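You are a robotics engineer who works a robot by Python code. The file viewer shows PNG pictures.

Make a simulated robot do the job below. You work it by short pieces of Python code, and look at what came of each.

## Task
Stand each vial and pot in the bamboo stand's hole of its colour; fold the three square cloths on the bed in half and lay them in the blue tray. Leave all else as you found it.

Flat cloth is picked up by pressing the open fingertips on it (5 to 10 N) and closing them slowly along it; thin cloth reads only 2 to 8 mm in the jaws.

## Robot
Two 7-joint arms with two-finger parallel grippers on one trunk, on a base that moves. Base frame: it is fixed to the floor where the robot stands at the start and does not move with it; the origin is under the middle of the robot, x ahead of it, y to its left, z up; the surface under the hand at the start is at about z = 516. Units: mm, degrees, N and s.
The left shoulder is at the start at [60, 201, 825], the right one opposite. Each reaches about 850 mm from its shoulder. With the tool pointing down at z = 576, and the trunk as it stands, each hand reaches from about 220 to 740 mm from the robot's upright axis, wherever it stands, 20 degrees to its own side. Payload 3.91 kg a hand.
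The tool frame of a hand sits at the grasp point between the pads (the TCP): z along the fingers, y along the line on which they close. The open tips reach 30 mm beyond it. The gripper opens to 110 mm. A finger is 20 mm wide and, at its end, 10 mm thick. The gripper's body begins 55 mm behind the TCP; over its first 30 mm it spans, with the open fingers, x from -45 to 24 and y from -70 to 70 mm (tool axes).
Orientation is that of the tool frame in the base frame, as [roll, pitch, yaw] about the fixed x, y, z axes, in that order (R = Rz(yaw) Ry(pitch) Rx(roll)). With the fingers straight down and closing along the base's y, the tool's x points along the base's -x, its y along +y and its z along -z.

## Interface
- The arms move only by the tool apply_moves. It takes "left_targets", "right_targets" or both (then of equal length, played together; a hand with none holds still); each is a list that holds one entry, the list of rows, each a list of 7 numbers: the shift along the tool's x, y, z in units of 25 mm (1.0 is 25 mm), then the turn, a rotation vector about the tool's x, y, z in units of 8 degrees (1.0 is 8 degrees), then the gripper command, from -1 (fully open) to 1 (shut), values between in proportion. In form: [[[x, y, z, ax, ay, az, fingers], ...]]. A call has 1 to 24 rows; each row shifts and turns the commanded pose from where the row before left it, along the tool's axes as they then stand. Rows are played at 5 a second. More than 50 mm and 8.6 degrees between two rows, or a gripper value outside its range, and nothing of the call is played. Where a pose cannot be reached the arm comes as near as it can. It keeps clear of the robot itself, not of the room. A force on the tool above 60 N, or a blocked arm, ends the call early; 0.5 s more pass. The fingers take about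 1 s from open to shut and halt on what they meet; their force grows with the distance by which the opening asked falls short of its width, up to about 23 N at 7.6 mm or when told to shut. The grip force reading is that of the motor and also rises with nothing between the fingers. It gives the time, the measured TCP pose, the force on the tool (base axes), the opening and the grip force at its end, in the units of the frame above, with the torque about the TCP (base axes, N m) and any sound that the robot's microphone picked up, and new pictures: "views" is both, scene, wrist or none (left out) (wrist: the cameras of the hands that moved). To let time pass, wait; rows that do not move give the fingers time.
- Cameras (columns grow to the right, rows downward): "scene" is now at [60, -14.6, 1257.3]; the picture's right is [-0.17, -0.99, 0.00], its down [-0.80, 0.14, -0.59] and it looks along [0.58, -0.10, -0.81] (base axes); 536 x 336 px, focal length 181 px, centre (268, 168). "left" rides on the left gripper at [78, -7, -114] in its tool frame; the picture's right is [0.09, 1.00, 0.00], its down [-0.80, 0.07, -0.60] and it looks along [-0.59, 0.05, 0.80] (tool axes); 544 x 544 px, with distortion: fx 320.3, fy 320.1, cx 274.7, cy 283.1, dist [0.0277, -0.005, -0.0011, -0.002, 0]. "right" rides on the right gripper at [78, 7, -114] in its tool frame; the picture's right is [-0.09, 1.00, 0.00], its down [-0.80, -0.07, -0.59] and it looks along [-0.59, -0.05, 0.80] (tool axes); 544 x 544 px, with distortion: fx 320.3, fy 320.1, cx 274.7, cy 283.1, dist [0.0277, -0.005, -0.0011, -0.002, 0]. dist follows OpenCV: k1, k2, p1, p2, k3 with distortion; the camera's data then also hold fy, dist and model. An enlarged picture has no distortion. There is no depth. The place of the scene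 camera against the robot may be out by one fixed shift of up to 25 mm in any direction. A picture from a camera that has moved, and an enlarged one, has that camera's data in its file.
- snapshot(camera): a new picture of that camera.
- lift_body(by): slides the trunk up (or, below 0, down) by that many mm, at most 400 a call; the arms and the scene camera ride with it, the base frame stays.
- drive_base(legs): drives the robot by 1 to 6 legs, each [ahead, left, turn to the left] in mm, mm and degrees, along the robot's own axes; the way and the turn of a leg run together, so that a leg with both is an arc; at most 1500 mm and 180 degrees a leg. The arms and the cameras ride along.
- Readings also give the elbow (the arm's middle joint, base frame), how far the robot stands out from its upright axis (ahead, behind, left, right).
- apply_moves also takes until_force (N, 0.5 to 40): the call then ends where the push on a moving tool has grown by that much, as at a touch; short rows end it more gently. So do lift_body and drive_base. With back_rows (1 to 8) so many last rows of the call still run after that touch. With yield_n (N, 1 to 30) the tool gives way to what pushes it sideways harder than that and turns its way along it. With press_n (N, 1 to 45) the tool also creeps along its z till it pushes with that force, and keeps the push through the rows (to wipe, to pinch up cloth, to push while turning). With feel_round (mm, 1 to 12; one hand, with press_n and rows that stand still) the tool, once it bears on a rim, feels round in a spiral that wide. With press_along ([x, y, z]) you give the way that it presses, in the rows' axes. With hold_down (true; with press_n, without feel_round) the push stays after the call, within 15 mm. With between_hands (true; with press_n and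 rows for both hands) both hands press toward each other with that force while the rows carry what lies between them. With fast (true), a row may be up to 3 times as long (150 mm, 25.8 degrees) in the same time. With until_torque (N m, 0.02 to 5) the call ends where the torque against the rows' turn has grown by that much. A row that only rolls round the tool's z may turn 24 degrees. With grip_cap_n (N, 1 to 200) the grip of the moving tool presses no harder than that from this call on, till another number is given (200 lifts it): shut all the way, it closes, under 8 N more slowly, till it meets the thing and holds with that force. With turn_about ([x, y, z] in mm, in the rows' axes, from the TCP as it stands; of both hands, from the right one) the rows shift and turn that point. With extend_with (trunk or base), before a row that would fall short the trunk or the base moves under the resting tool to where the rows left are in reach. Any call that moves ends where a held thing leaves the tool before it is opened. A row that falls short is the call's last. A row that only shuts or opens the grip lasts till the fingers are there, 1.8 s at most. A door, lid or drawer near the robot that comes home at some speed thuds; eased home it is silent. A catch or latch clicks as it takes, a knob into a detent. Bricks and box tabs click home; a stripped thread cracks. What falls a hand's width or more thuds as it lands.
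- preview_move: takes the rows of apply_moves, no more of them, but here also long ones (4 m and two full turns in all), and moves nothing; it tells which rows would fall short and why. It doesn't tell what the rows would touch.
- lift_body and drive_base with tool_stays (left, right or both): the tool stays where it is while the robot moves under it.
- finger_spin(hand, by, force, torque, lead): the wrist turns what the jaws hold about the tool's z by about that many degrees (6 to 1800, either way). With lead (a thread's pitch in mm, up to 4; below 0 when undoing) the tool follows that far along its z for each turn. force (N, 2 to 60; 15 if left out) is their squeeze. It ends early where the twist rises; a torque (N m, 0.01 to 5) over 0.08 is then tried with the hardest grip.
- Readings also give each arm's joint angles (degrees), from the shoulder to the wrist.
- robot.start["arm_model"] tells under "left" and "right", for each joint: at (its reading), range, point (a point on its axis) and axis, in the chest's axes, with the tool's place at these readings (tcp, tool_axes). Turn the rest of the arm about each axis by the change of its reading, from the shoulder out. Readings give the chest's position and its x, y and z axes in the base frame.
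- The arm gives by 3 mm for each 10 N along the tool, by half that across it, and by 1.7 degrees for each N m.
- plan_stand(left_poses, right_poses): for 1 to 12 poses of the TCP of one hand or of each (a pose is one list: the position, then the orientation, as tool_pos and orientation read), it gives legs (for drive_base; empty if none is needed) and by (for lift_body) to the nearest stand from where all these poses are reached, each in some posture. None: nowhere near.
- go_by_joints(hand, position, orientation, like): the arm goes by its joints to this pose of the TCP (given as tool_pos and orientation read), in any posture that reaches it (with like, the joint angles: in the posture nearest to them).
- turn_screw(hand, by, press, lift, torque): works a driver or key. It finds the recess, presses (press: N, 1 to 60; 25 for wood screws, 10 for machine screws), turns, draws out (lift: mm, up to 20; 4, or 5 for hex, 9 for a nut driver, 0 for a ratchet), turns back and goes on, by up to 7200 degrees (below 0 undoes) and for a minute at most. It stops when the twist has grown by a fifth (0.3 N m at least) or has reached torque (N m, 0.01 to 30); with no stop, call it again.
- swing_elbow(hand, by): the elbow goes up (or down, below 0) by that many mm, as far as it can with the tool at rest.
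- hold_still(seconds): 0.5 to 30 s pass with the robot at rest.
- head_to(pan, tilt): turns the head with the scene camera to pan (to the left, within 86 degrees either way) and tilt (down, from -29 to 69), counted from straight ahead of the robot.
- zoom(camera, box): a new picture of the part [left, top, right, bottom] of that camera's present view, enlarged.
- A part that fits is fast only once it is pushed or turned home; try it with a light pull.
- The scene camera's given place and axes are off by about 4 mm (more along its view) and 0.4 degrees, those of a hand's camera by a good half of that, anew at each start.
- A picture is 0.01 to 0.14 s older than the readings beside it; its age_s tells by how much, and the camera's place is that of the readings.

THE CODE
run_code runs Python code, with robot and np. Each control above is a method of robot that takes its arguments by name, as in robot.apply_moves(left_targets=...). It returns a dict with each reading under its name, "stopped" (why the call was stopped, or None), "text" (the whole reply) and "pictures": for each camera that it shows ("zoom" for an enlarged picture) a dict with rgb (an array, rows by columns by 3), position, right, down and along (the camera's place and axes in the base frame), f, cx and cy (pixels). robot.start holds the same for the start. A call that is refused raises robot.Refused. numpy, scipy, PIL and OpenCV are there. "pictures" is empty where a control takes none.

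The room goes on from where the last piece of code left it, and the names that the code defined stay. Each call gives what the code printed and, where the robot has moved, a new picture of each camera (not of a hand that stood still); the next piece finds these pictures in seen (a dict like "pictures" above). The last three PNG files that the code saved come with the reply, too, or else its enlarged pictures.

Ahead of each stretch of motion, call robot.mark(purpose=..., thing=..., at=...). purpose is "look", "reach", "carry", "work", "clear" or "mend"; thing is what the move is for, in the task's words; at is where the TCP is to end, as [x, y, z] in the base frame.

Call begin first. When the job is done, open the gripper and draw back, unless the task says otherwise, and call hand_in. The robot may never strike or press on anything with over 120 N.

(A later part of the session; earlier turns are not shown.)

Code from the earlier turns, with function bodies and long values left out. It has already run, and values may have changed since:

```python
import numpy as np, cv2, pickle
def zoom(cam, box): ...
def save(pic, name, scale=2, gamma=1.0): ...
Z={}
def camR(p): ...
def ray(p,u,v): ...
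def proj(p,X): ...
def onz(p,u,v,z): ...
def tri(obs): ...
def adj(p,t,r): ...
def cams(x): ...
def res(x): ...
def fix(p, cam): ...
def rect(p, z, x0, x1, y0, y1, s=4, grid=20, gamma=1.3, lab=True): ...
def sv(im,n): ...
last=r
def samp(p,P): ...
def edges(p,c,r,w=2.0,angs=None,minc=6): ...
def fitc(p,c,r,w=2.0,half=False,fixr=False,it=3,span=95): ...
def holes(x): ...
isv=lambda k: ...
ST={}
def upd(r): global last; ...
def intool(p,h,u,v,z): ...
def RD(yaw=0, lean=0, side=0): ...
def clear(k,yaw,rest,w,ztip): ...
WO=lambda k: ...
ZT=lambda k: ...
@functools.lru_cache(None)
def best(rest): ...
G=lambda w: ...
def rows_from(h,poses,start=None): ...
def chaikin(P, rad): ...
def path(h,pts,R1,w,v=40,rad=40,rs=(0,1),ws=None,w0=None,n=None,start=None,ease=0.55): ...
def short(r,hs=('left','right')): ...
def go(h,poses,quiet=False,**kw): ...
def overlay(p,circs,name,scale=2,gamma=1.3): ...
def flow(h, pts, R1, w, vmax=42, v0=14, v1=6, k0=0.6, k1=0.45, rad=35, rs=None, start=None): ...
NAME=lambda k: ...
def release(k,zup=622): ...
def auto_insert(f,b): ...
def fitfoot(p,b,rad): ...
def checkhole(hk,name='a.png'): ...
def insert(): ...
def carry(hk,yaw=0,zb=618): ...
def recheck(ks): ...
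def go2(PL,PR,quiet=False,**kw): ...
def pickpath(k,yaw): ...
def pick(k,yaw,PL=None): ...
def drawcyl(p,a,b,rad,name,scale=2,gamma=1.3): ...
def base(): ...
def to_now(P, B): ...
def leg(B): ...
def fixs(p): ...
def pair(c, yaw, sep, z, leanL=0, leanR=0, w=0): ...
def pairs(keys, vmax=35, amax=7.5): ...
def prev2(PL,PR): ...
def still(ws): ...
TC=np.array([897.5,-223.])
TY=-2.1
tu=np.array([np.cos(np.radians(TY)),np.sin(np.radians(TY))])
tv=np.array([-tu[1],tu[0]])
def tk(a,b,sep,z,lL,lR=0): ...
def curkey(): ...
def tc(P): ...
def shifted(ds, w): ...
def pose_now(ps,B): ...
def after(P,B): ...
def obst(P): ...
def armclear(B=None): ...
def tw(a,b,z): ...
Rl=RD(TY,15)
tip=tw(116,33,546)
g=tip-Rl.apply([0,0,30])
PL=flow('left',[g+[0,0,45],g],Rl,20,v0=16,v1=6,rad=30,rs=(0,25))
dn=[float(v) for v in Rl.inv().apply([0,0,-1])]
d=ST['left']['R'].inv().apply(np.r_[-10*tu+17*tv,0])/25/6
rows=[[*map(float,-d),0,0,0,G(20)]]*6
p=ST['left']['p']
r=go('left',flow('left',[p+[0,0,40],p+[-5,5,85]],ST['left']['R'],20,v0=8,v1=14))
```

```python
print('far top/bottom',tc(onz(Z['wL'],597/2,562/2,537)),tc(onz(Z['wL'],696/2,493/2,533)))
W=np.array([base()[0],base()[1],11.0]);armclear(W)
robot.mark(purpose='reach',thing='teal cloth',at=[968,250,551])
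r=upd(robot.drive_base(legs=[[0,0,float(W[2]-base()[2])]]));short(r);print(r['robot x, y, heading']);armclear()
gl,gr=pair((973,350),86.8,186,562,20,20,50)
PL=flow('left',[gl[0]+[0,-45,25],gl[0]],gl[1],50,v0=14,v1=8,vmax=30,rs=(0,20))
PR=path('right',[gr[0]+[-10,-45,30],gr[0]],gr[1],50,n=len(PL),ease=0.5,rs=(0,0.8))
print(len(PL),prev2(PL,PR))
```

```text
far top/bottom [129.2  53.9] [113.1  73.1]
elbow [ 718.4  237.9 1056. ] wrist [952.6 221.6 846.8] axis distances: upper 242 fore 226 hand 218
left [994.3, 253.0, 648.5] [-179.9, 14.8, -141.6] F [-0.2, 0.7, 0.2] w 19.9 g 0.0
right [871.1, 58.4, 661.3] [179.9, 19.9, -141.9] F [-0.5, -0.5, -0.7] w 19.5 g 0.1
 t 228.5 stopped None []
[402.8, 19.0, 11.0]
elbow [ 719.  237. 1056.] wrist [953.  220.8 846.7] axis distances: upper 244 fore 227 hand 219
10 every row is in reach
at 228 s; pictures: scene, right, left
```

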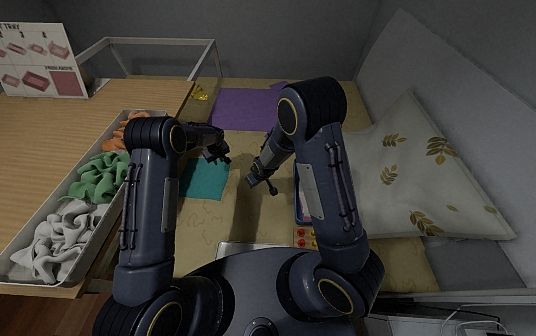

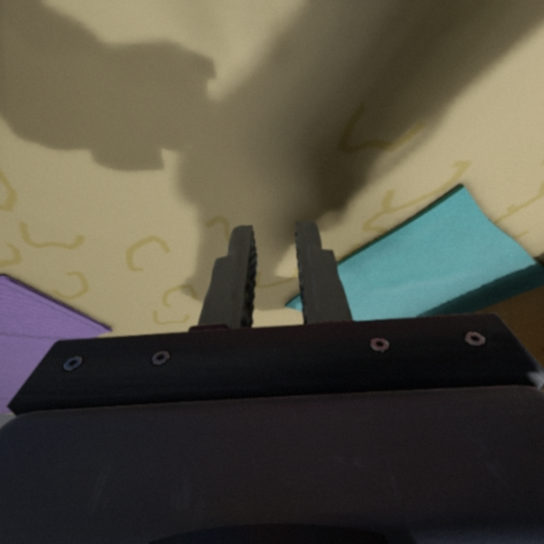

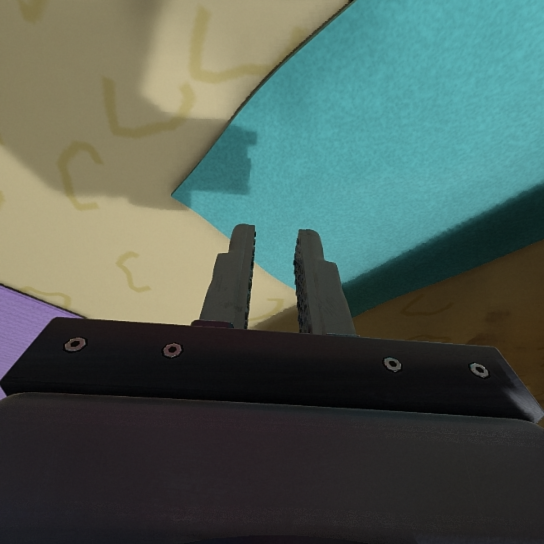

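```python
print(onz(seen['left'],173,195,521),onz(seen['right'],461,188,521),onz(seen['right'],286,305,521))
r=go2(PL,PR);armclear();print(last['chest position'],last['left_joint angles'],last['right_joint angles'],np.round(curkey(),1))
```

```text
[1093.1  228.8  521. ] [843.  242.3 521. ] [1090.8  228.2  521. ]
left [977.4, 432.5, 589.9] [179.9, 20.1, -93.1] F [0.0, 0.0, -0.3] w 49.9 g 0.2
right [967.3, 247.3, 590.2] [179.9, 20.2, -93.3] F [-0.6, -0.3, -0.6] w 49.5 g 0.0
 t 231.0 stopped None ["left joints allow a turn about the tool's z of: [280.0, -110.0]", "right joints allow a turn about the tool's z of: [250.0, -140.0]"]
elbow [745. 275. 981.] wrist [973.9 362.1 782.4] axis distances: upper 220 fore 91 hand 81
[403.8, 23.0, 895.7] [-8.3, 77.4, -32.8, 55.1, -10.8, 45.5, 83.7] [-15.7, 84.3, 10.2, 51.9, -18.5, 40.6, -46.4] [972.9 350.2  86.9 185.4 561.9  20.1  20.2]
at 231 s; pictures: scene, right, left
```

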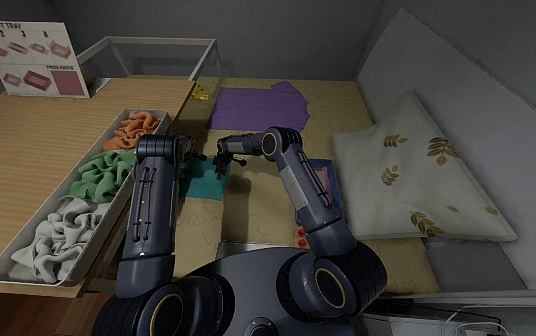

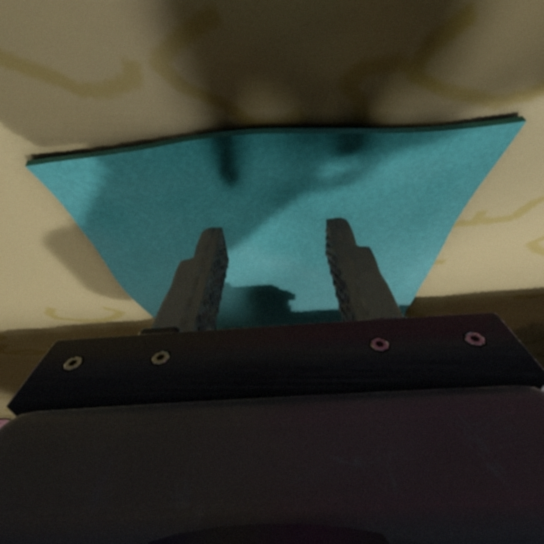

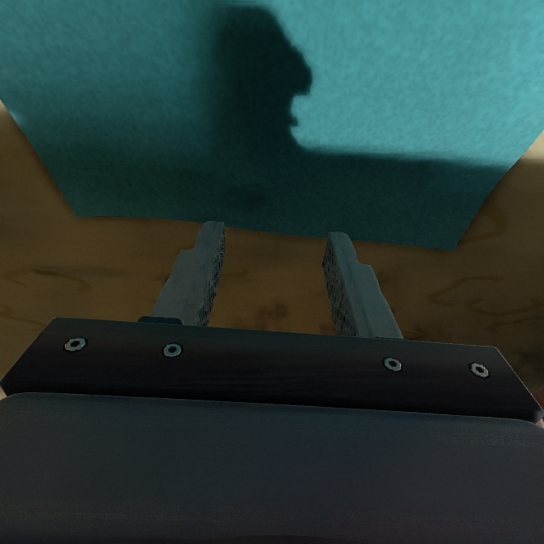

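```python
cR=[onz(seen['right'],*uv,520.5) for uv in[(25,165),(526,120),(277,132),(60,205),(488,177)]];cLf=[onz(seen['left'],*uv,520.5) for uv in[(77,215),(456,250),(277,228),(33,150),(505,178)]]
print(cR,cLf,(cR[0]+cR[1])/2,(cLf[0]+cLf[1])/2)
def sym(h,pic,uvs,dz=0):
    out=[]
    for uv in uvs:
        X=onz(pic,*uv,520.5+dz);out.append(ST[h]['R'].inv().apply(X-ST[h]['p'])[1])
    return np.round(out,1)
print('white after pinch: right',sym('right',seen['right'],[(24,212),(515,176)],39.4),'left',sym('left',seen['left'],[(72,262),(430,292)],38.9))
```

```text
[array([1094.1,  226.5,  520.5]), array([839. , 241.9, 520.5]), array([960.6, 227.8, 520.5]), array([1095.5,  254.3,  520.5]), array([843.3, 275.2, 520.5])] [array([1106.3,  476.3,  520.5]), array([847.7, 495.2, 520.5]), array([975.8, 479.9, 520.5]), array([1106.2,  429.5,  520.5]), array([852. , 433.6, 520.5])] [966.6 234.2 520.5] [977.  485.8 520.5]
white after pinch: right [-110.4  105.8] left [-114.7  103.4]
at 231 s; pictures: none, as the robot has not moved
```

```python
gl,gr=pair((970.5,351.5),87.2,185,527,20,20,56)
PL=flow('left',[gl[0]],gl[1],56,v0=12,v1=6);PR=flow('right',[gr[0]],gr[1],56,v0=12,v1=6)
r=go2(PL,PR);armclear()
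robot.mark(purpose='work',thing='teal cloth',at=list(map(float,ST['right']['p'])))
dn=[float(v) for v in gl[1].inv().apply([0,0,-1])]
ws=[56]*7+[49,42,35,28,21,14,7,0,0]
r=upd(robot.apply_moves(left_targets=still(ws),right_targets=still(ws),press_n=7,press_along=dn));short(r);print(np.round(curkey(),1))
save(zoom('right',[195,150,365,320]),'a.png',2,1.6);save(zoom('left',[195,150,365,320]),'b.png',2,2.0)
```

```text
left [975.1, 433.8, 555.1] [179.9, 20.0, -93.1] F [0.0, -0.1, -0.3] w 56.2 g 0.0
right [965.3, 248.8, 555.6] [-179.7, 20.1, -92.6] F [-0.6, -0.2, -0.6] w 55.8 g 0.1
 t 232.2 stopped None ["left joints allow a turn about the tool's z of: [280.0, -110.0]", "right joints allow a turn about the tool's z of: [250.0, -140.0]"]
elbow [751. 277. 955.] wrist [971.7 363.8 747.7] axis distances: upper 204 fore 99 hand 88
left [974.8, 433.7, 550.9] [-179.8, 19.8, -92.7] F [-2.1, -0.4, 6.8] w 6.2 g 12.9
right [966.4, 249.2, 551.0] [-179.6, 19.9, -92.7] F [-0.1, 0.1, 6.9] w 7.4 g 3.6
 t 241.9 stopped None ["left joints allow a turn about the tool's z of: [280.0, -110.0]", "right joints allow a turn about the tool's z of: [250.0, -140.0]"]
[971.2 351.6  87.4 184.6 522.7  19.8  19.9]
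at 242 s; pictures: scene, right, left, a.png, b.png
```

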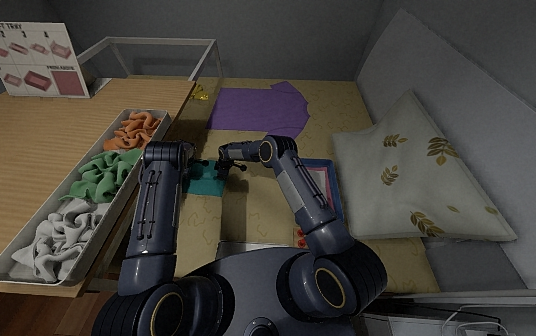

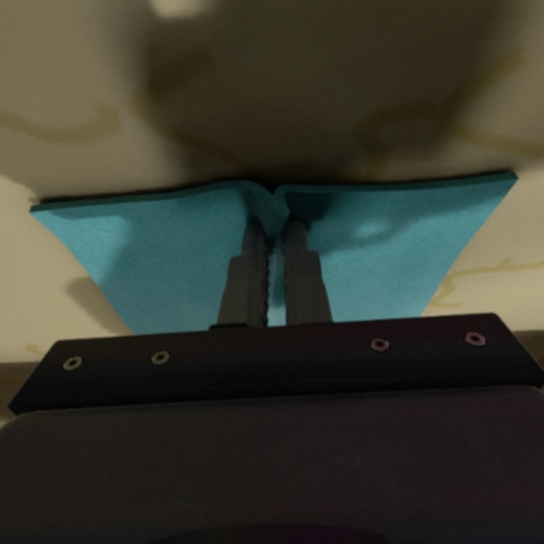

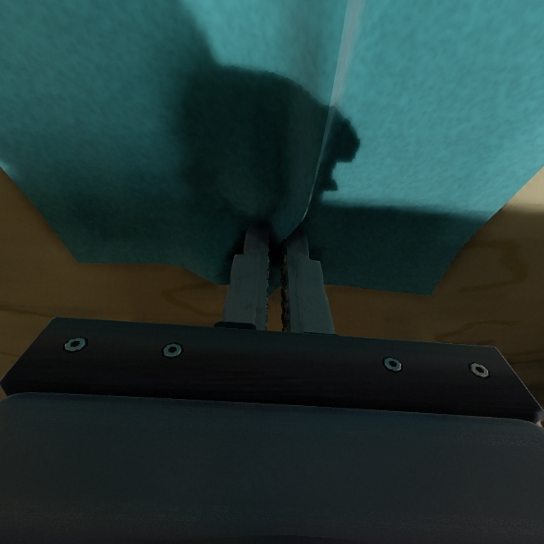

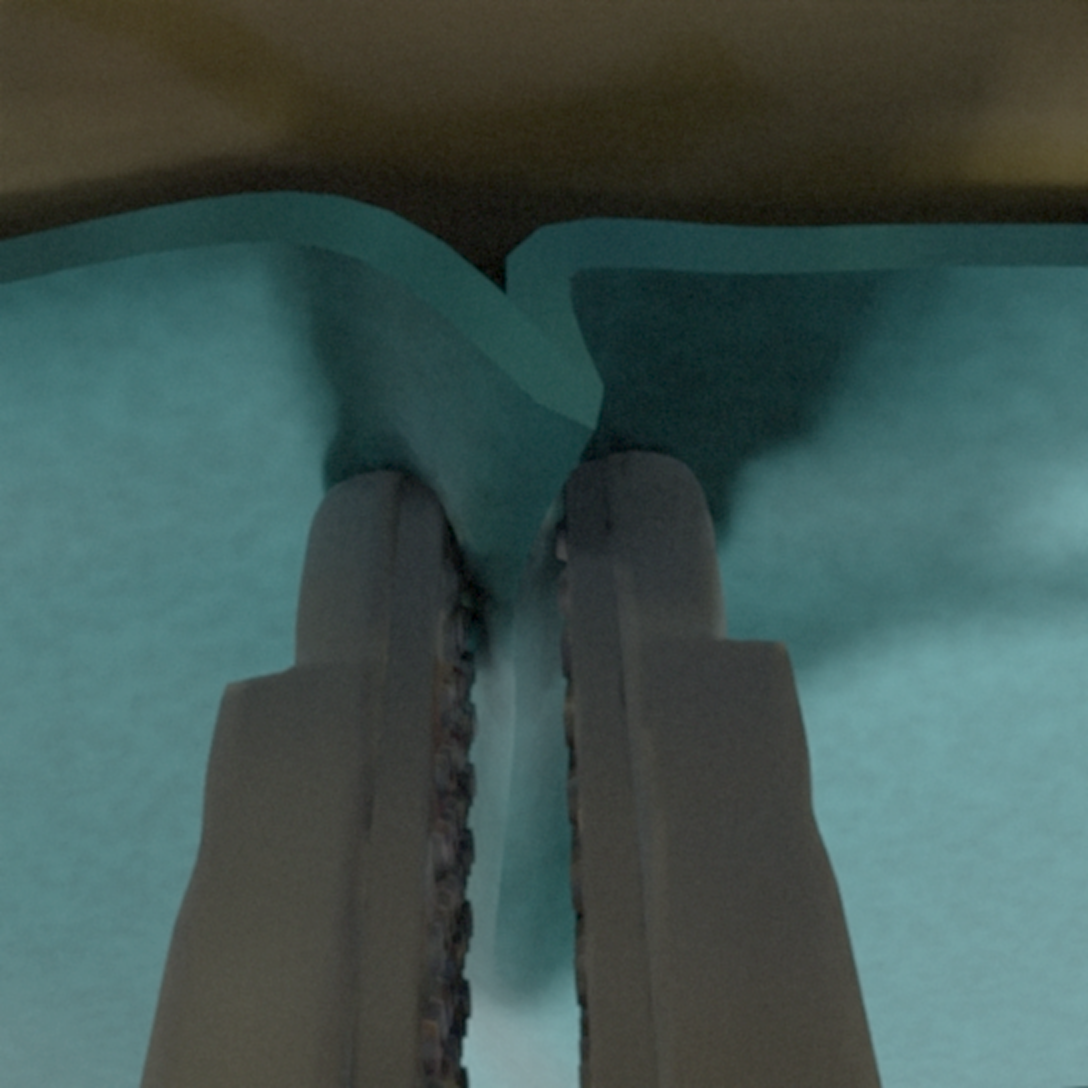

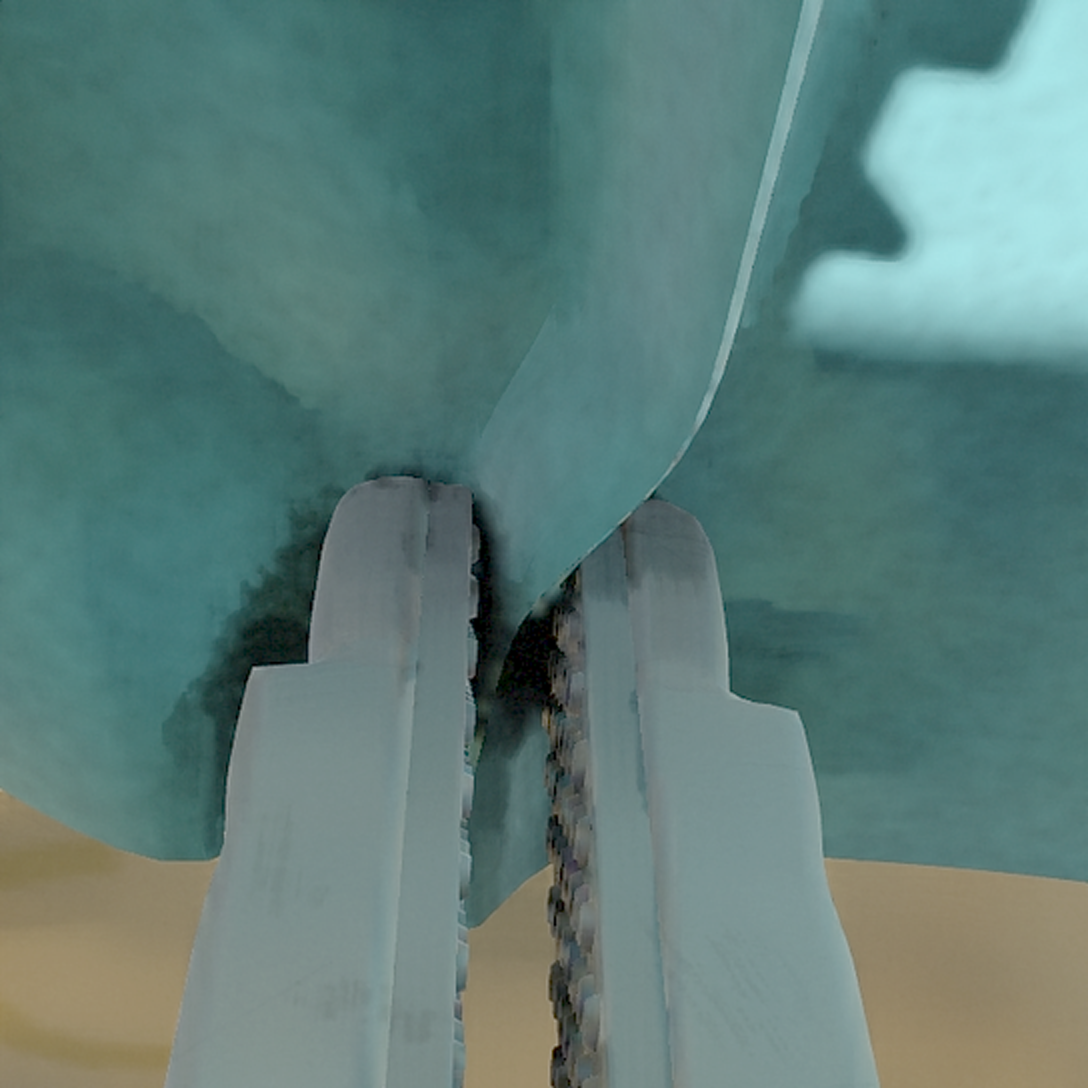

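```python
print('right',sym('right',seen['right'],[(30,211),(519,178)]),'left',sym('left',seen['left'],[(79,261),(432,294)]))
k0=curkey();sep=k0[3]
kk=[k0,[969,343,87.3,sep,578,20,20],[945,315,86,sep,655,20,20],[795,307,75,sep,665,20,20]]
PL,PR=pairs(kk,vmax=22)
pre=[pair(k0[:2],k0[2],sep,k0[4]+dz,20,20) for dz in(1,3,7)]
PL=[p[0] for p in pre]+PL;PR=[p[1] for p in pre]+PR
print(len(PL),prev2(PL,PR))
robot.mark(purpose='work',thing='teal cloth',at=list(map(float,PR[-1][0])))
r=go2(PL,PR);armclear()
save(zoom('scene',[140,160,260,240]),'a.png',2,1.6)
```

```text
right [-109.   107.6] left [-110.5  105.1]
19 every row is in reach
left [816.1, 386.4, 689.3] [-180.0, 20.1, -104.9] F [-0.1, -0.3, -0.3] w 5.1 g 11.2
right [768.0, 206.7, 690.7] [179.8, 20.1, -105.0] F [-0.2, 0.2, -1.0] w 4.3 g 22.9
 t 246.3 stopped None ["left joints allow a turn about the tool's z of: [290.0, -140.0]", "right joints allow a turn about the tool's z of: [260.0, -200.0]"]
elbow [ 649.  235. 1146.] wrist [798.  318.3 881.8] axis distances: upper 246 fore 138 hand 105
at 247 s; pictures: scene, right, left, a.png
```

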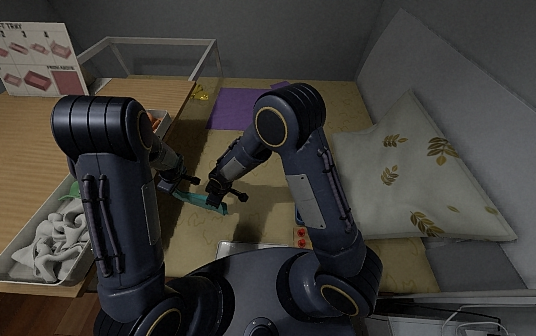

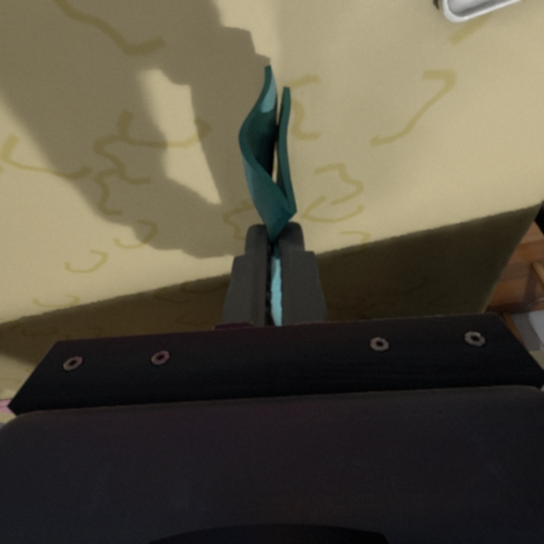

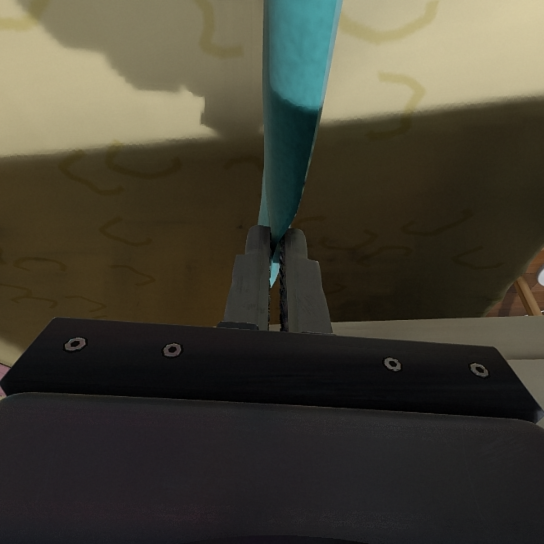

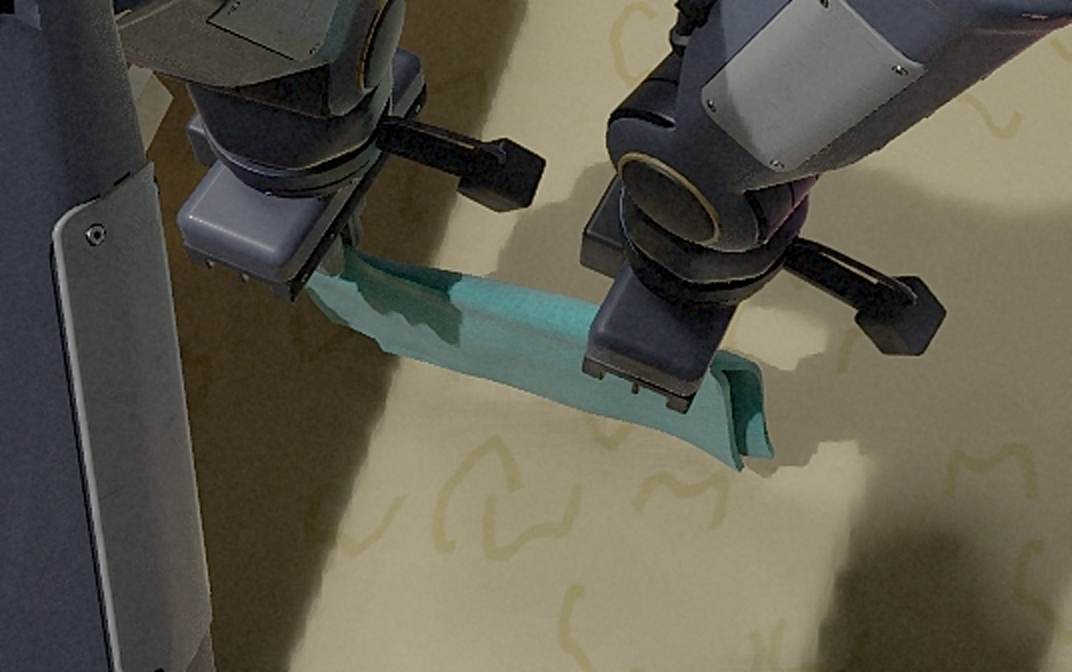

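```python
robot.mark(purpose='carry',thing='teal cloth',at=[790,-262,578])
r=upd(robot.drive_base(legs=[[0,0,float(-30-base()[2])]]));short(r);print(r['robot x, y, heading'],np.round(curkey(),1))
assert r['stopped'] is None and r['left_width']>3 and r['right_width']>3
k0=curkey();sep=k0[3]
PL,PR=pairs([k0,tk(-10,140,sep,648,20,20),tk(-10,100,sep,638,20,20),tk(-10,54,sep,614,20,20),tk(-10,8,sep,592,20,20)],vmax=22)
pv=prev2(PL,PR);print(len(PL),pv);assert pv.startswith('every')
r=go2(PL,PR);print(r['left_elbow'],r['right_elbow'],r['chest position'])
save(zoom('right',[205,40,485,320]),'a.png',2,1.5);save(zoom('left',[210,20,510,320]),'b.png',2,1.5)
```

```text
left [953.2, 24.2, 689.7] [180.0, 20.0, -146.4] F [-0.3, -0.3, -0.4] w 5.1 g 10.7
right [798.9, -79.9, 690.7] [179.9, 20.1, -146.1] F [-0.2, 0.6, -0.9] w 4.3 g 23.0
 t 250.1 stopped None []
[402.3, 24.1, -30.1] [884.6 -22.1  34.  186.1 662.   20.   20.1]
14 every row is in reach
left [970.1, -217.8, 620.0] [-180.0, 19.9, 177.8] F [-0.1, 0.7, 0.0] w 5.1 g 11.0
right [784.7, -210.3, 620.2] [179.8, 20.0, 178.0] F [-0.6, 0.1, -0.5] w 4.3 g 23.3
 t 254.1 stopped None ["left joints allow a turn about the tool's z of: [260.0, -110.0]", "right joints allow a turn about the tool's z of: [270.0, -260.0]"]
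[749.0, -65.0, 1045.0] [614.0, -204.0, 1110.0] [403.2, 21.1, 895.7]
at 256 s; pictures: scene, right, left, a.png, b.png
```

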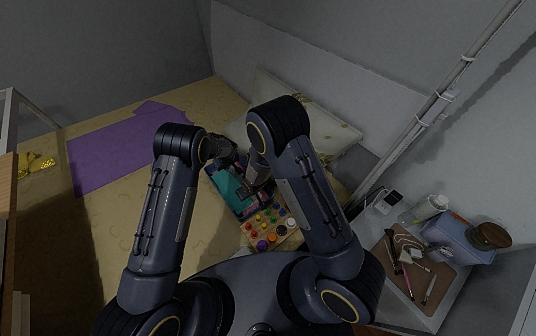

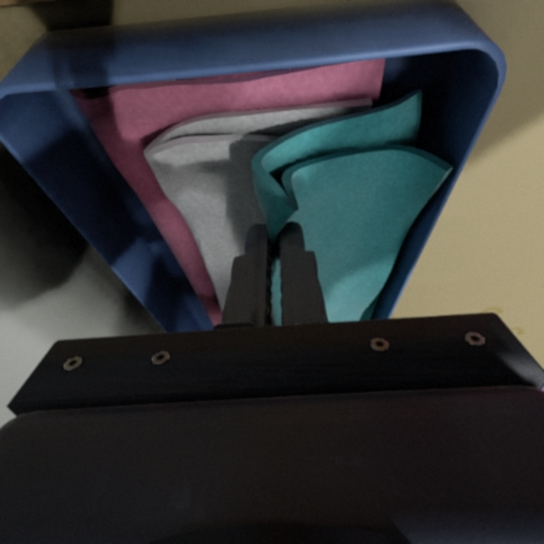

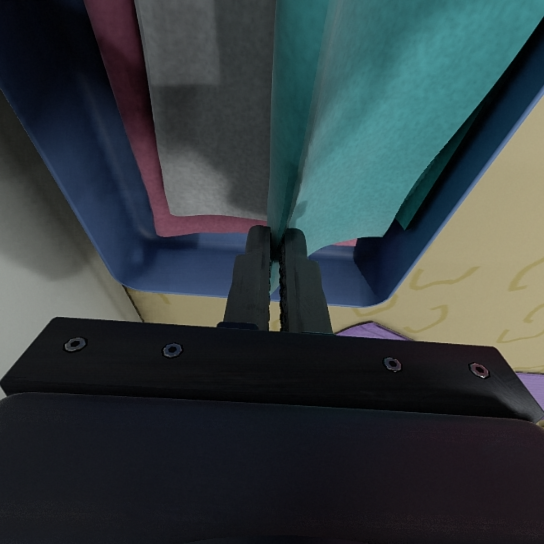

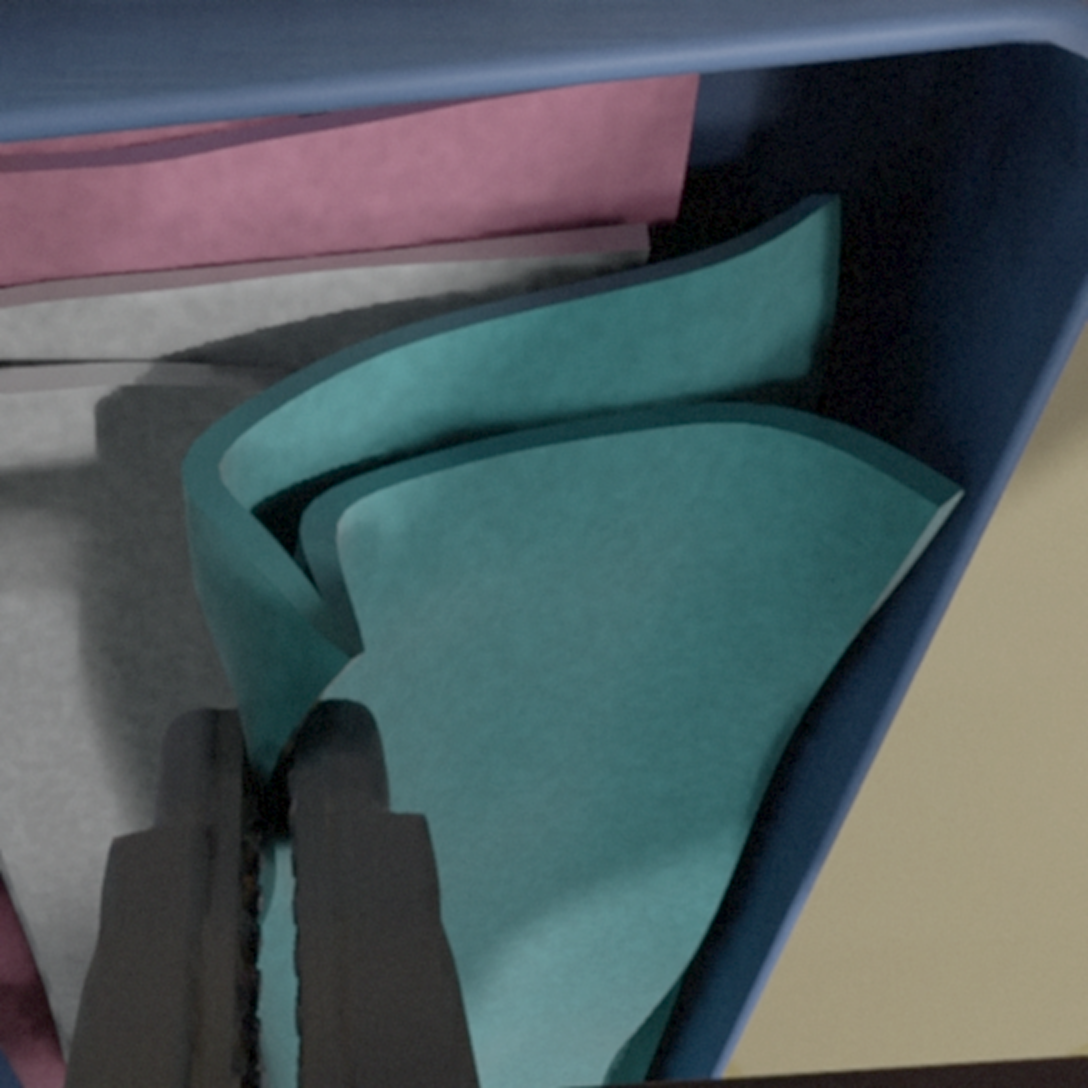

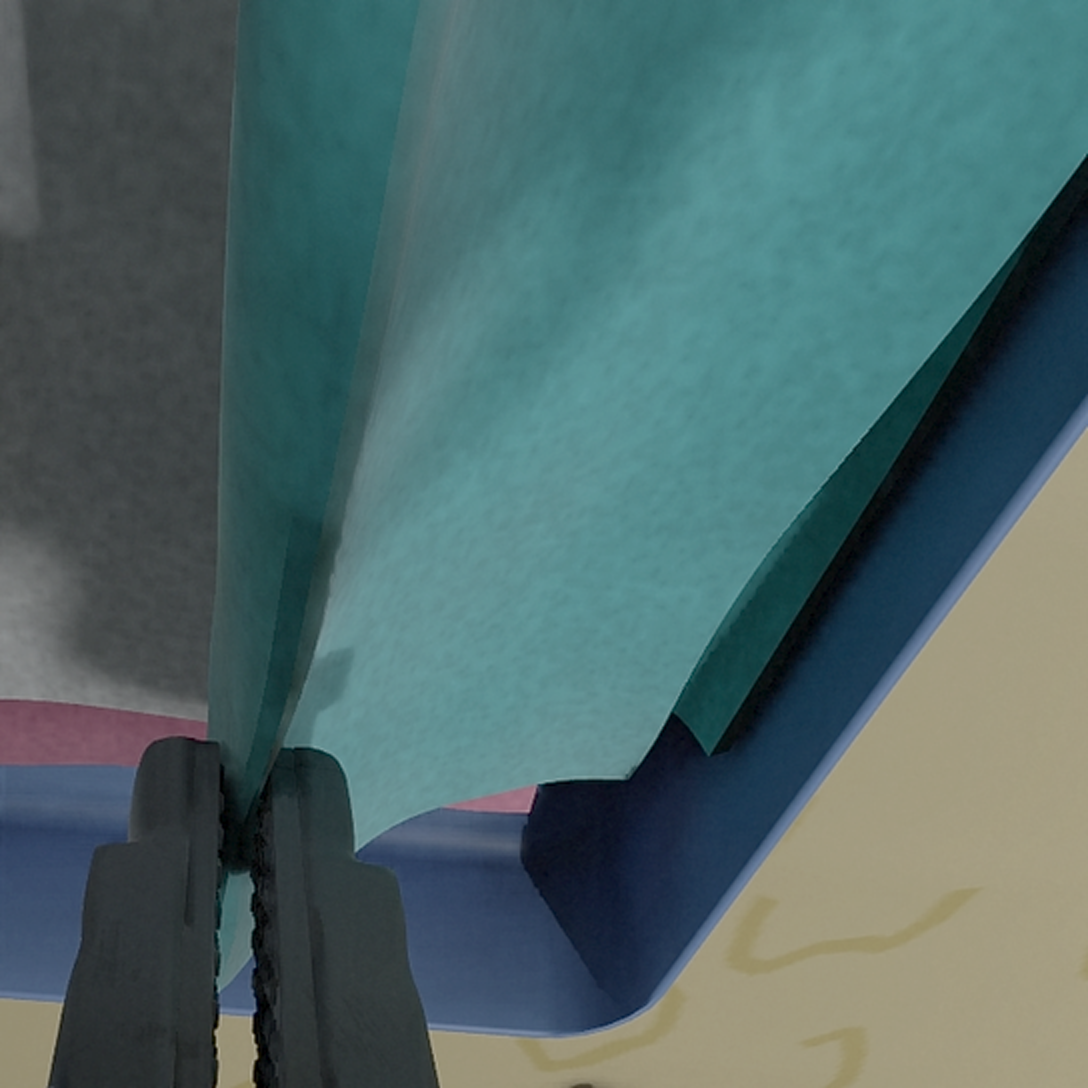

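```python
k0=curkey();sep=k0[3]
PL,PR=pairs([k0,tk(-10,-27,sep,570,20,20),tk(-10,-46,sep,551,20,20)],vmax=14)
print(len(PL),prev2(PL,PR))
r=go2(PL,PR);print(np.round(curkey(),1))
save(zoom('right',[205,40,544,340]),'a.png',2,1.7);save(zoom('left',[210,20,530,340]),'b.png',2,1.7)
```

```text
6 every row is in reach
left [968.0, -270.8, 579.0] [-179.9, 20.1, 177.9] F [-0.5, 1.2, 1.4] w 5.1 g 11.9
right [782.4, -264.9, 579.5] [-179.7, 20.1, 177.8] F [0.1, 0.6, 0.9] w 4.7 g 23.2
 t 257.7 stopped None ["left joints allow a turn about the tool's z of: [260.0, -140.0]", "right joints allow a turn about the tool's z of: [320.0, -150.0]"]
[ 885.5 -268.3   -1.8  185.7  551.1   20.1   20.1]
at 258 s; pictures: scene, right, left, a.png, b.png
```

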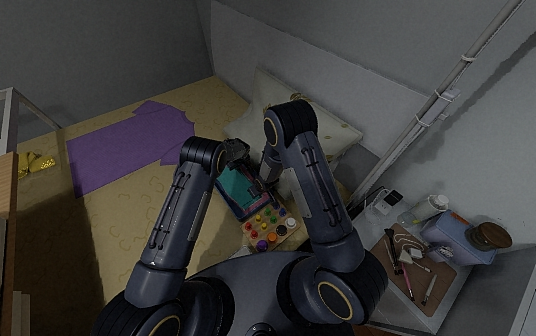

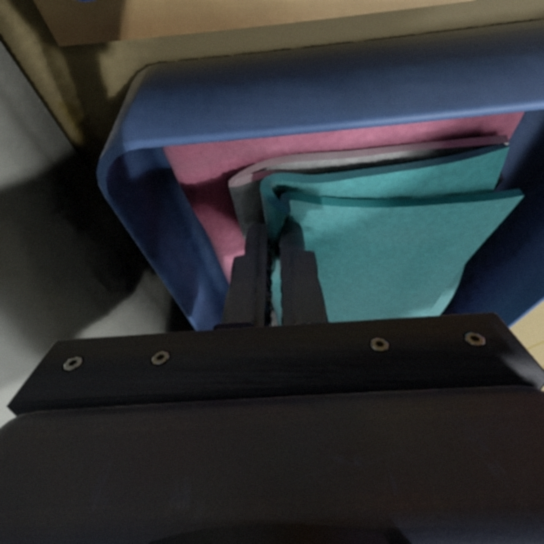

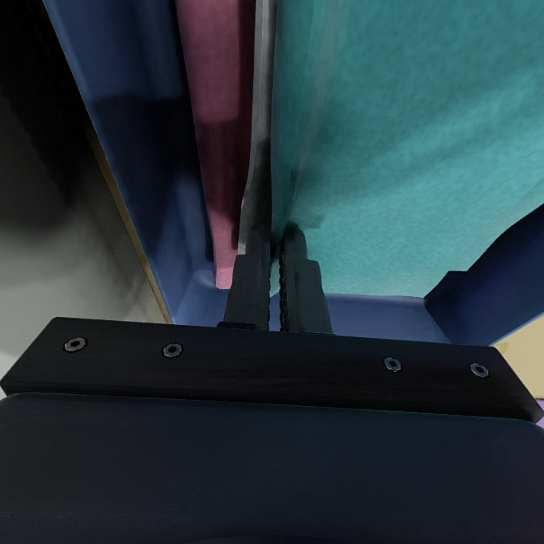

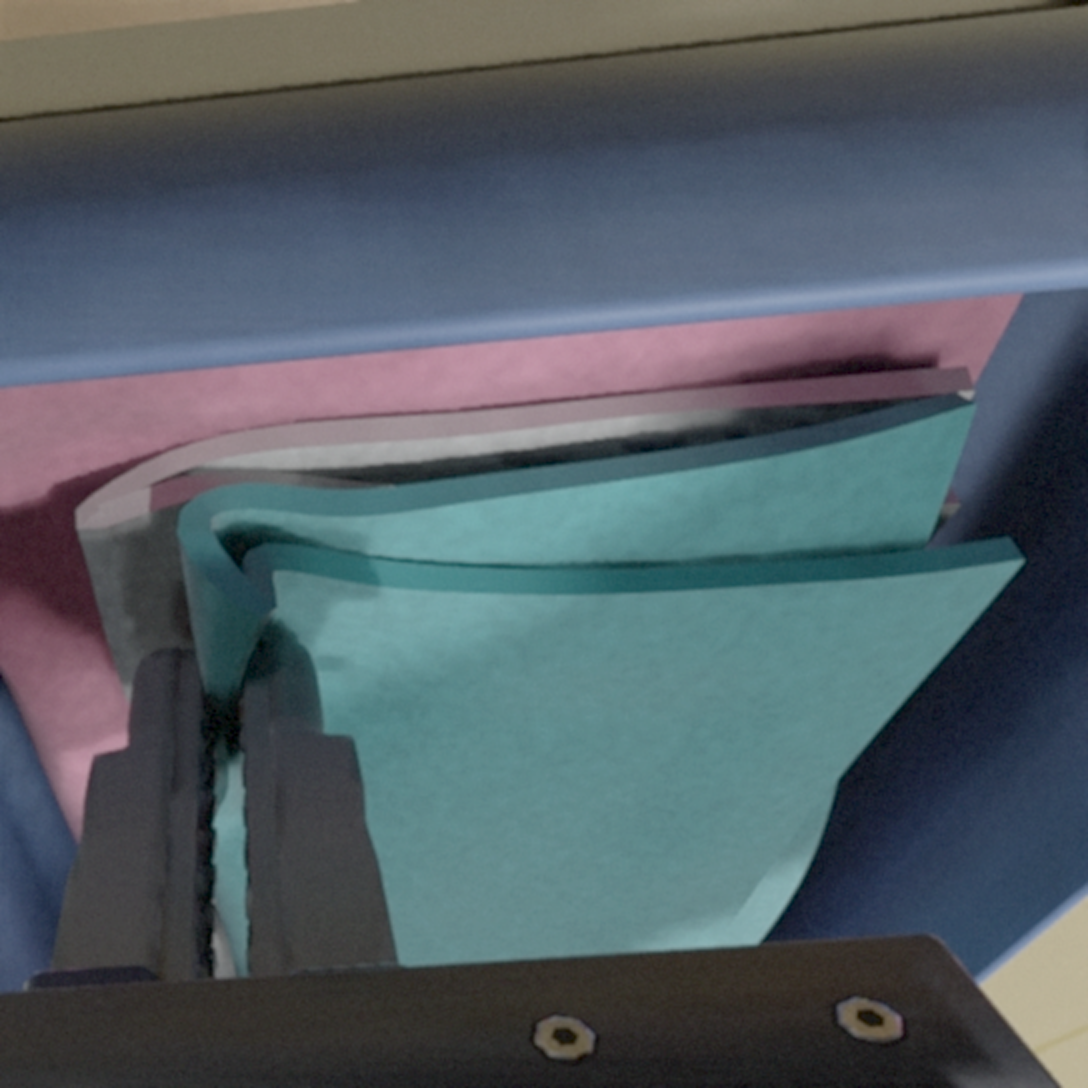

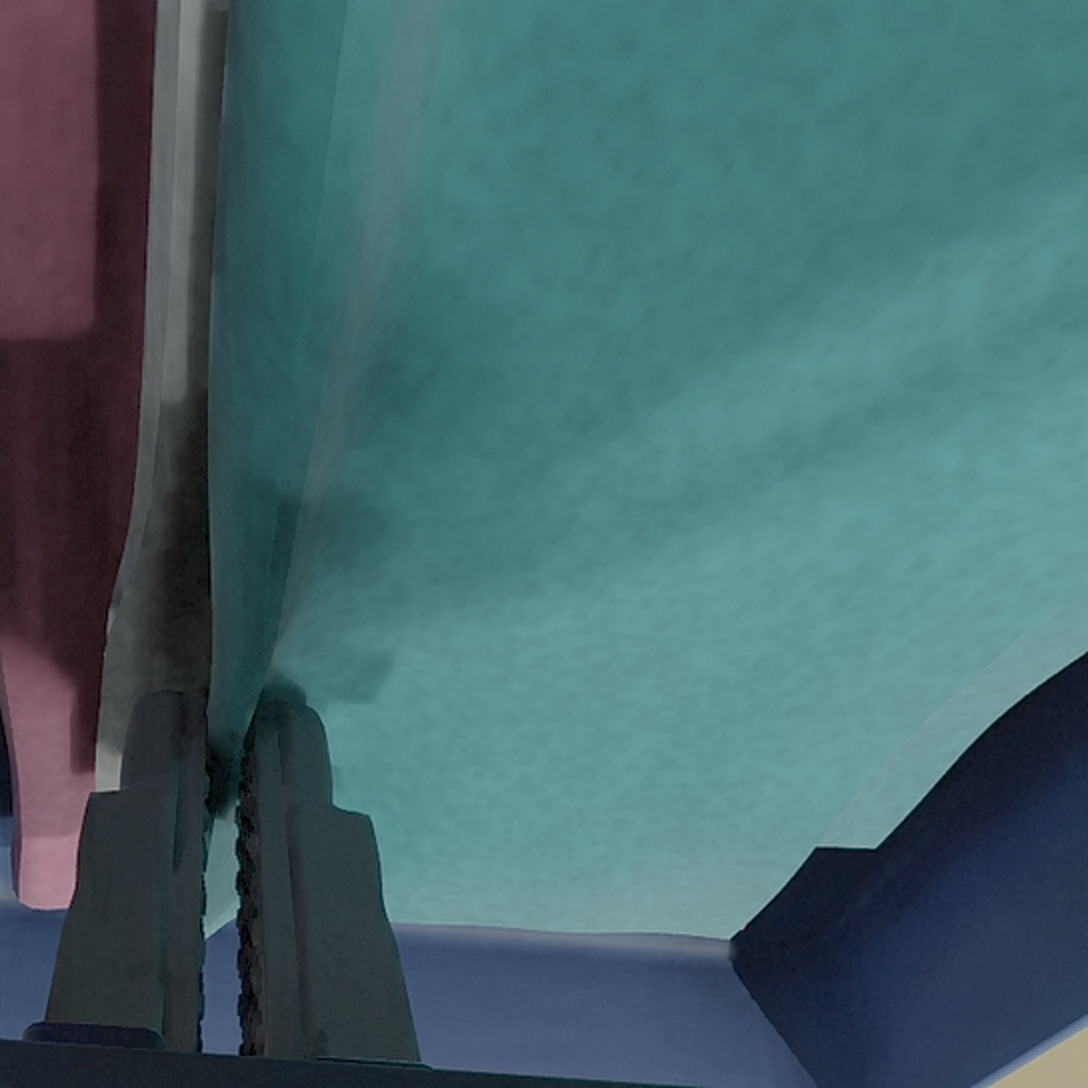

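```python
print('near bottom/top',tc(onz(seen['right'],508,149,540)),tc(onz(seen['right'],524,194,544)),'far bottom/top',tc(onz(seen['left'],467,270,540)),tc(onz(seen['left'],424,297,544)))
PL,PR=shifted([(0,2),(-3,3),(-8,3),(-13,5),(-17,12),(-16,32),(-8,58),(2,82),(8,96)],[20]*9)
robot.mark(purpose='clear',thing='teal cloth',at=list(map(float,PR[-1][0])))
print(prev2(PL,PR))
r=go2(PL,PR)
Z['tR']=zoom('right',[165,0,485,320]);Z['tL']=zoom('left',[190,0,510,320])
save(Z['tR'],'a.png',2,1.6);save(Z['tL'],'b.png',2,1.6)
```

```text
near bottom/top [-133.9   56.1] [-111.    73.2] far bottom/top [110.7  75.8] [138.4  61.3]
every row is in reach
left [968.9, -263.6, 674.8] [-180.0, 20.1, 177.8] F [0.2, 0.4, 0.0] w 19.9 g 0.0
right [783.3, -257.9, 675.6] [-179.8, 20.0, 177.8] F [-0.9, -0.2, -0.7] w 20.7 g 0.2
 t 260.0 stopped None ["left joints allow a turn about the tool's z of: [250.0, -140.0]", "right joints allow a turn about the tool's z of: [250.0, -230.0]"]
at 260 s; pictures: scene, right, left, a.png, b.png
```

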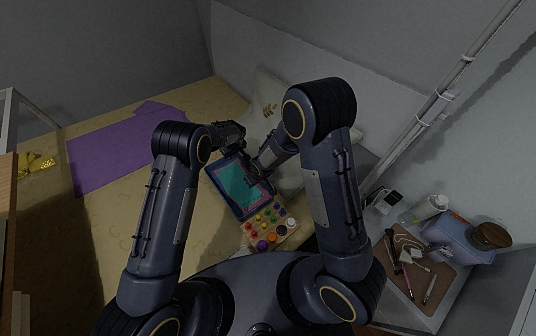

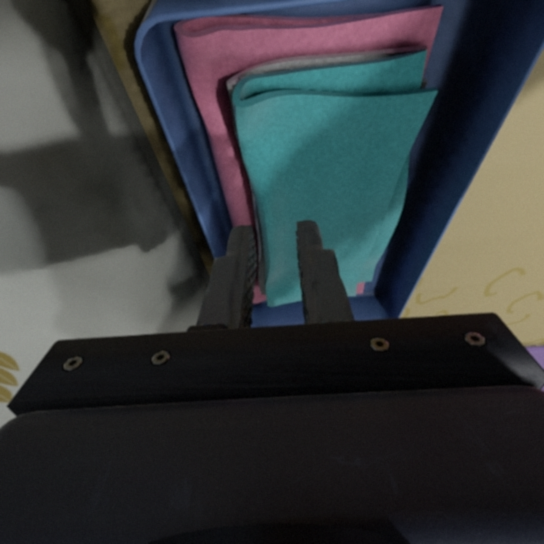

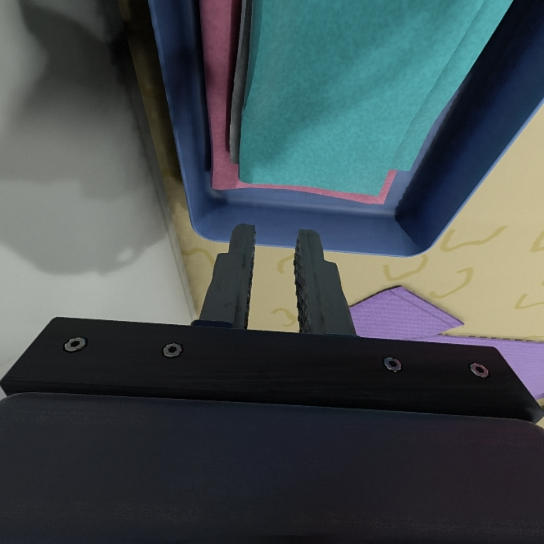

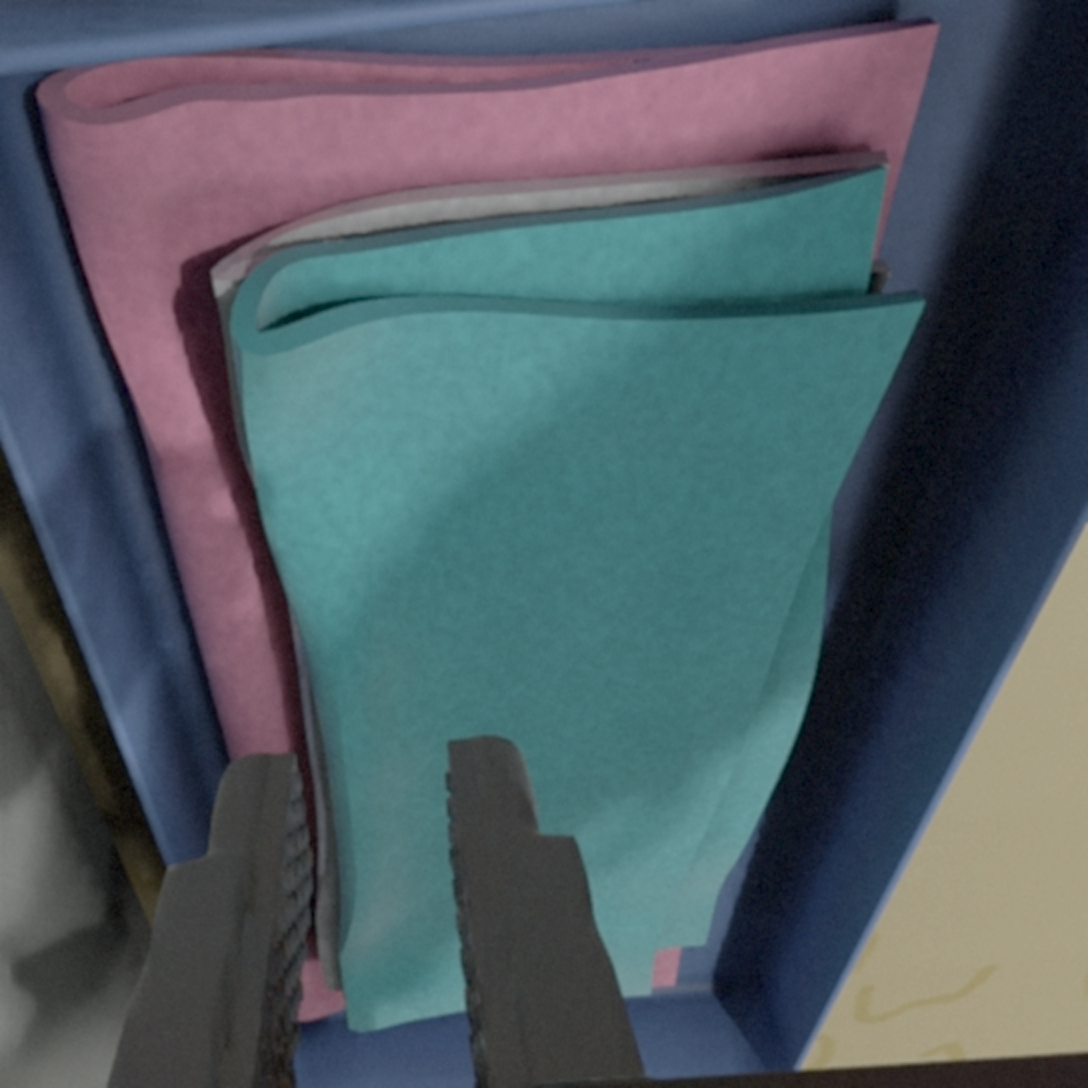

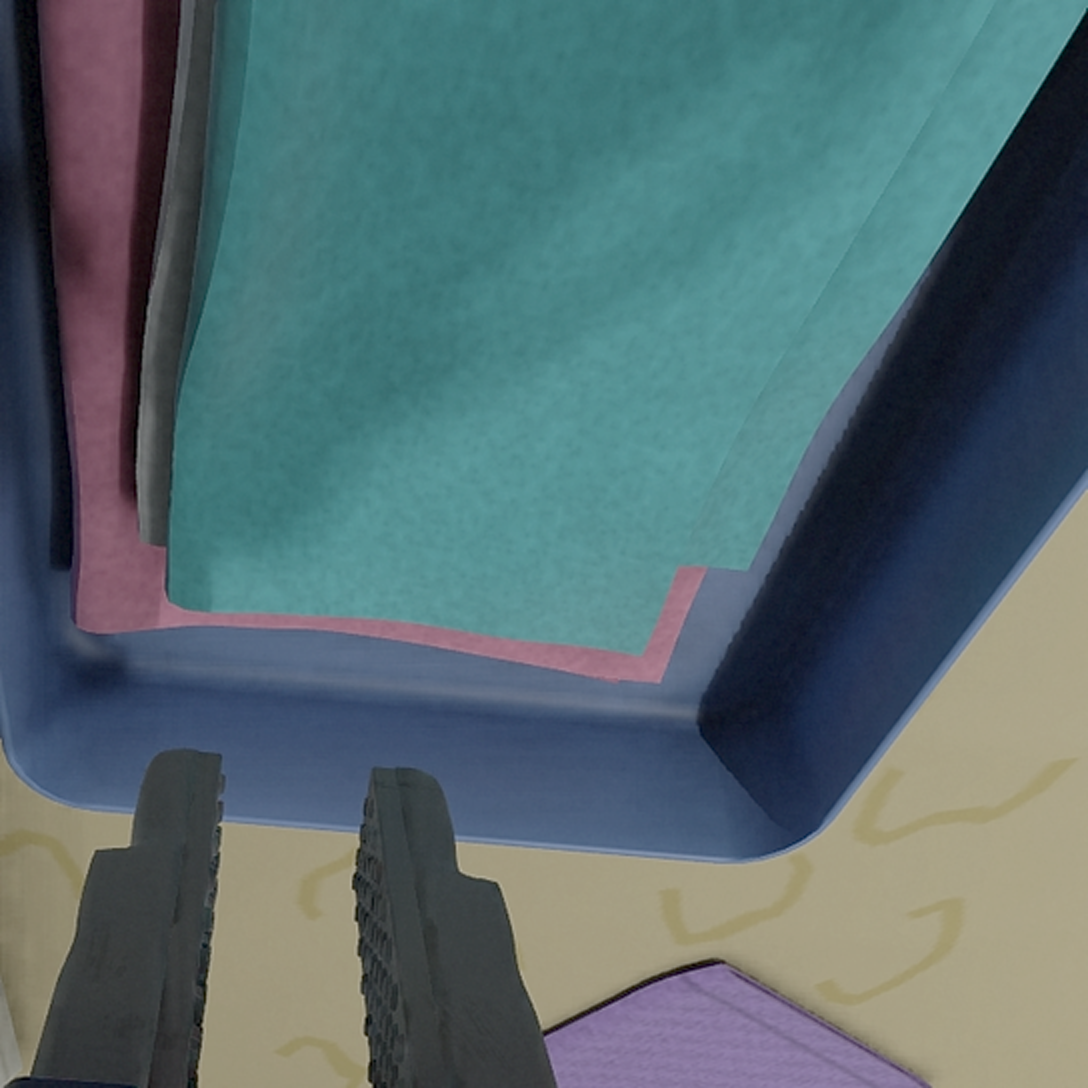

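```python
Z['tS']=fixs(zoom('scene',[200,150,290,226]))
save(Z['tS'],'a.png',2,1.7)
tR,tL=Z['tR'],Z['tL']
for n,o in [('far top',[(tR,652/2,995/2),(tL,643/2,654/2)]),('far bottom',[(tR,705/2,945/2),(tL,749/2,570/2)]),('far fold',[(tR,352/2,1028/2),(tL,175/2,605/2)])]:
    X,e=tri(o);print(n,tc(X),X[2],np.round(e,1))
for z in(540,544,548): print(z,'near top',tc(onz(tR,924/2,301/2,z)),'near bottom',tc(onz(tR,886/2,169/2,z-4)),'far top',tc(onz(tL,643/2,654/2,z)),'far bottom',tc(onz(tL,749/2,570/2,z-4)))
```

```text
far top [133.6  48.2] 547.5276161754375 [0.6 0.6]
far bottom [112.6  66. ] 540.7786943182169 [1.1 1.1]
far fold [120.8 -63.1] 560.218420678084 [0.8 0.8]
540 near top [-109.8   70. ] near bottom [-131.6   57.5] far top [140.2  52.3] far bottom [116.4  69.7]
544 near top [-111.9   68.1] near bottom [-133.3   55.9] far top [136.8  50.5] far bottom [113.6  67.6]
548 near top [-114.1   66.2] near bottom [-135.    54.2] far top [133.5  48.7] far bottom [110.7  65.5]
at 260 s; pictures: a.png
```

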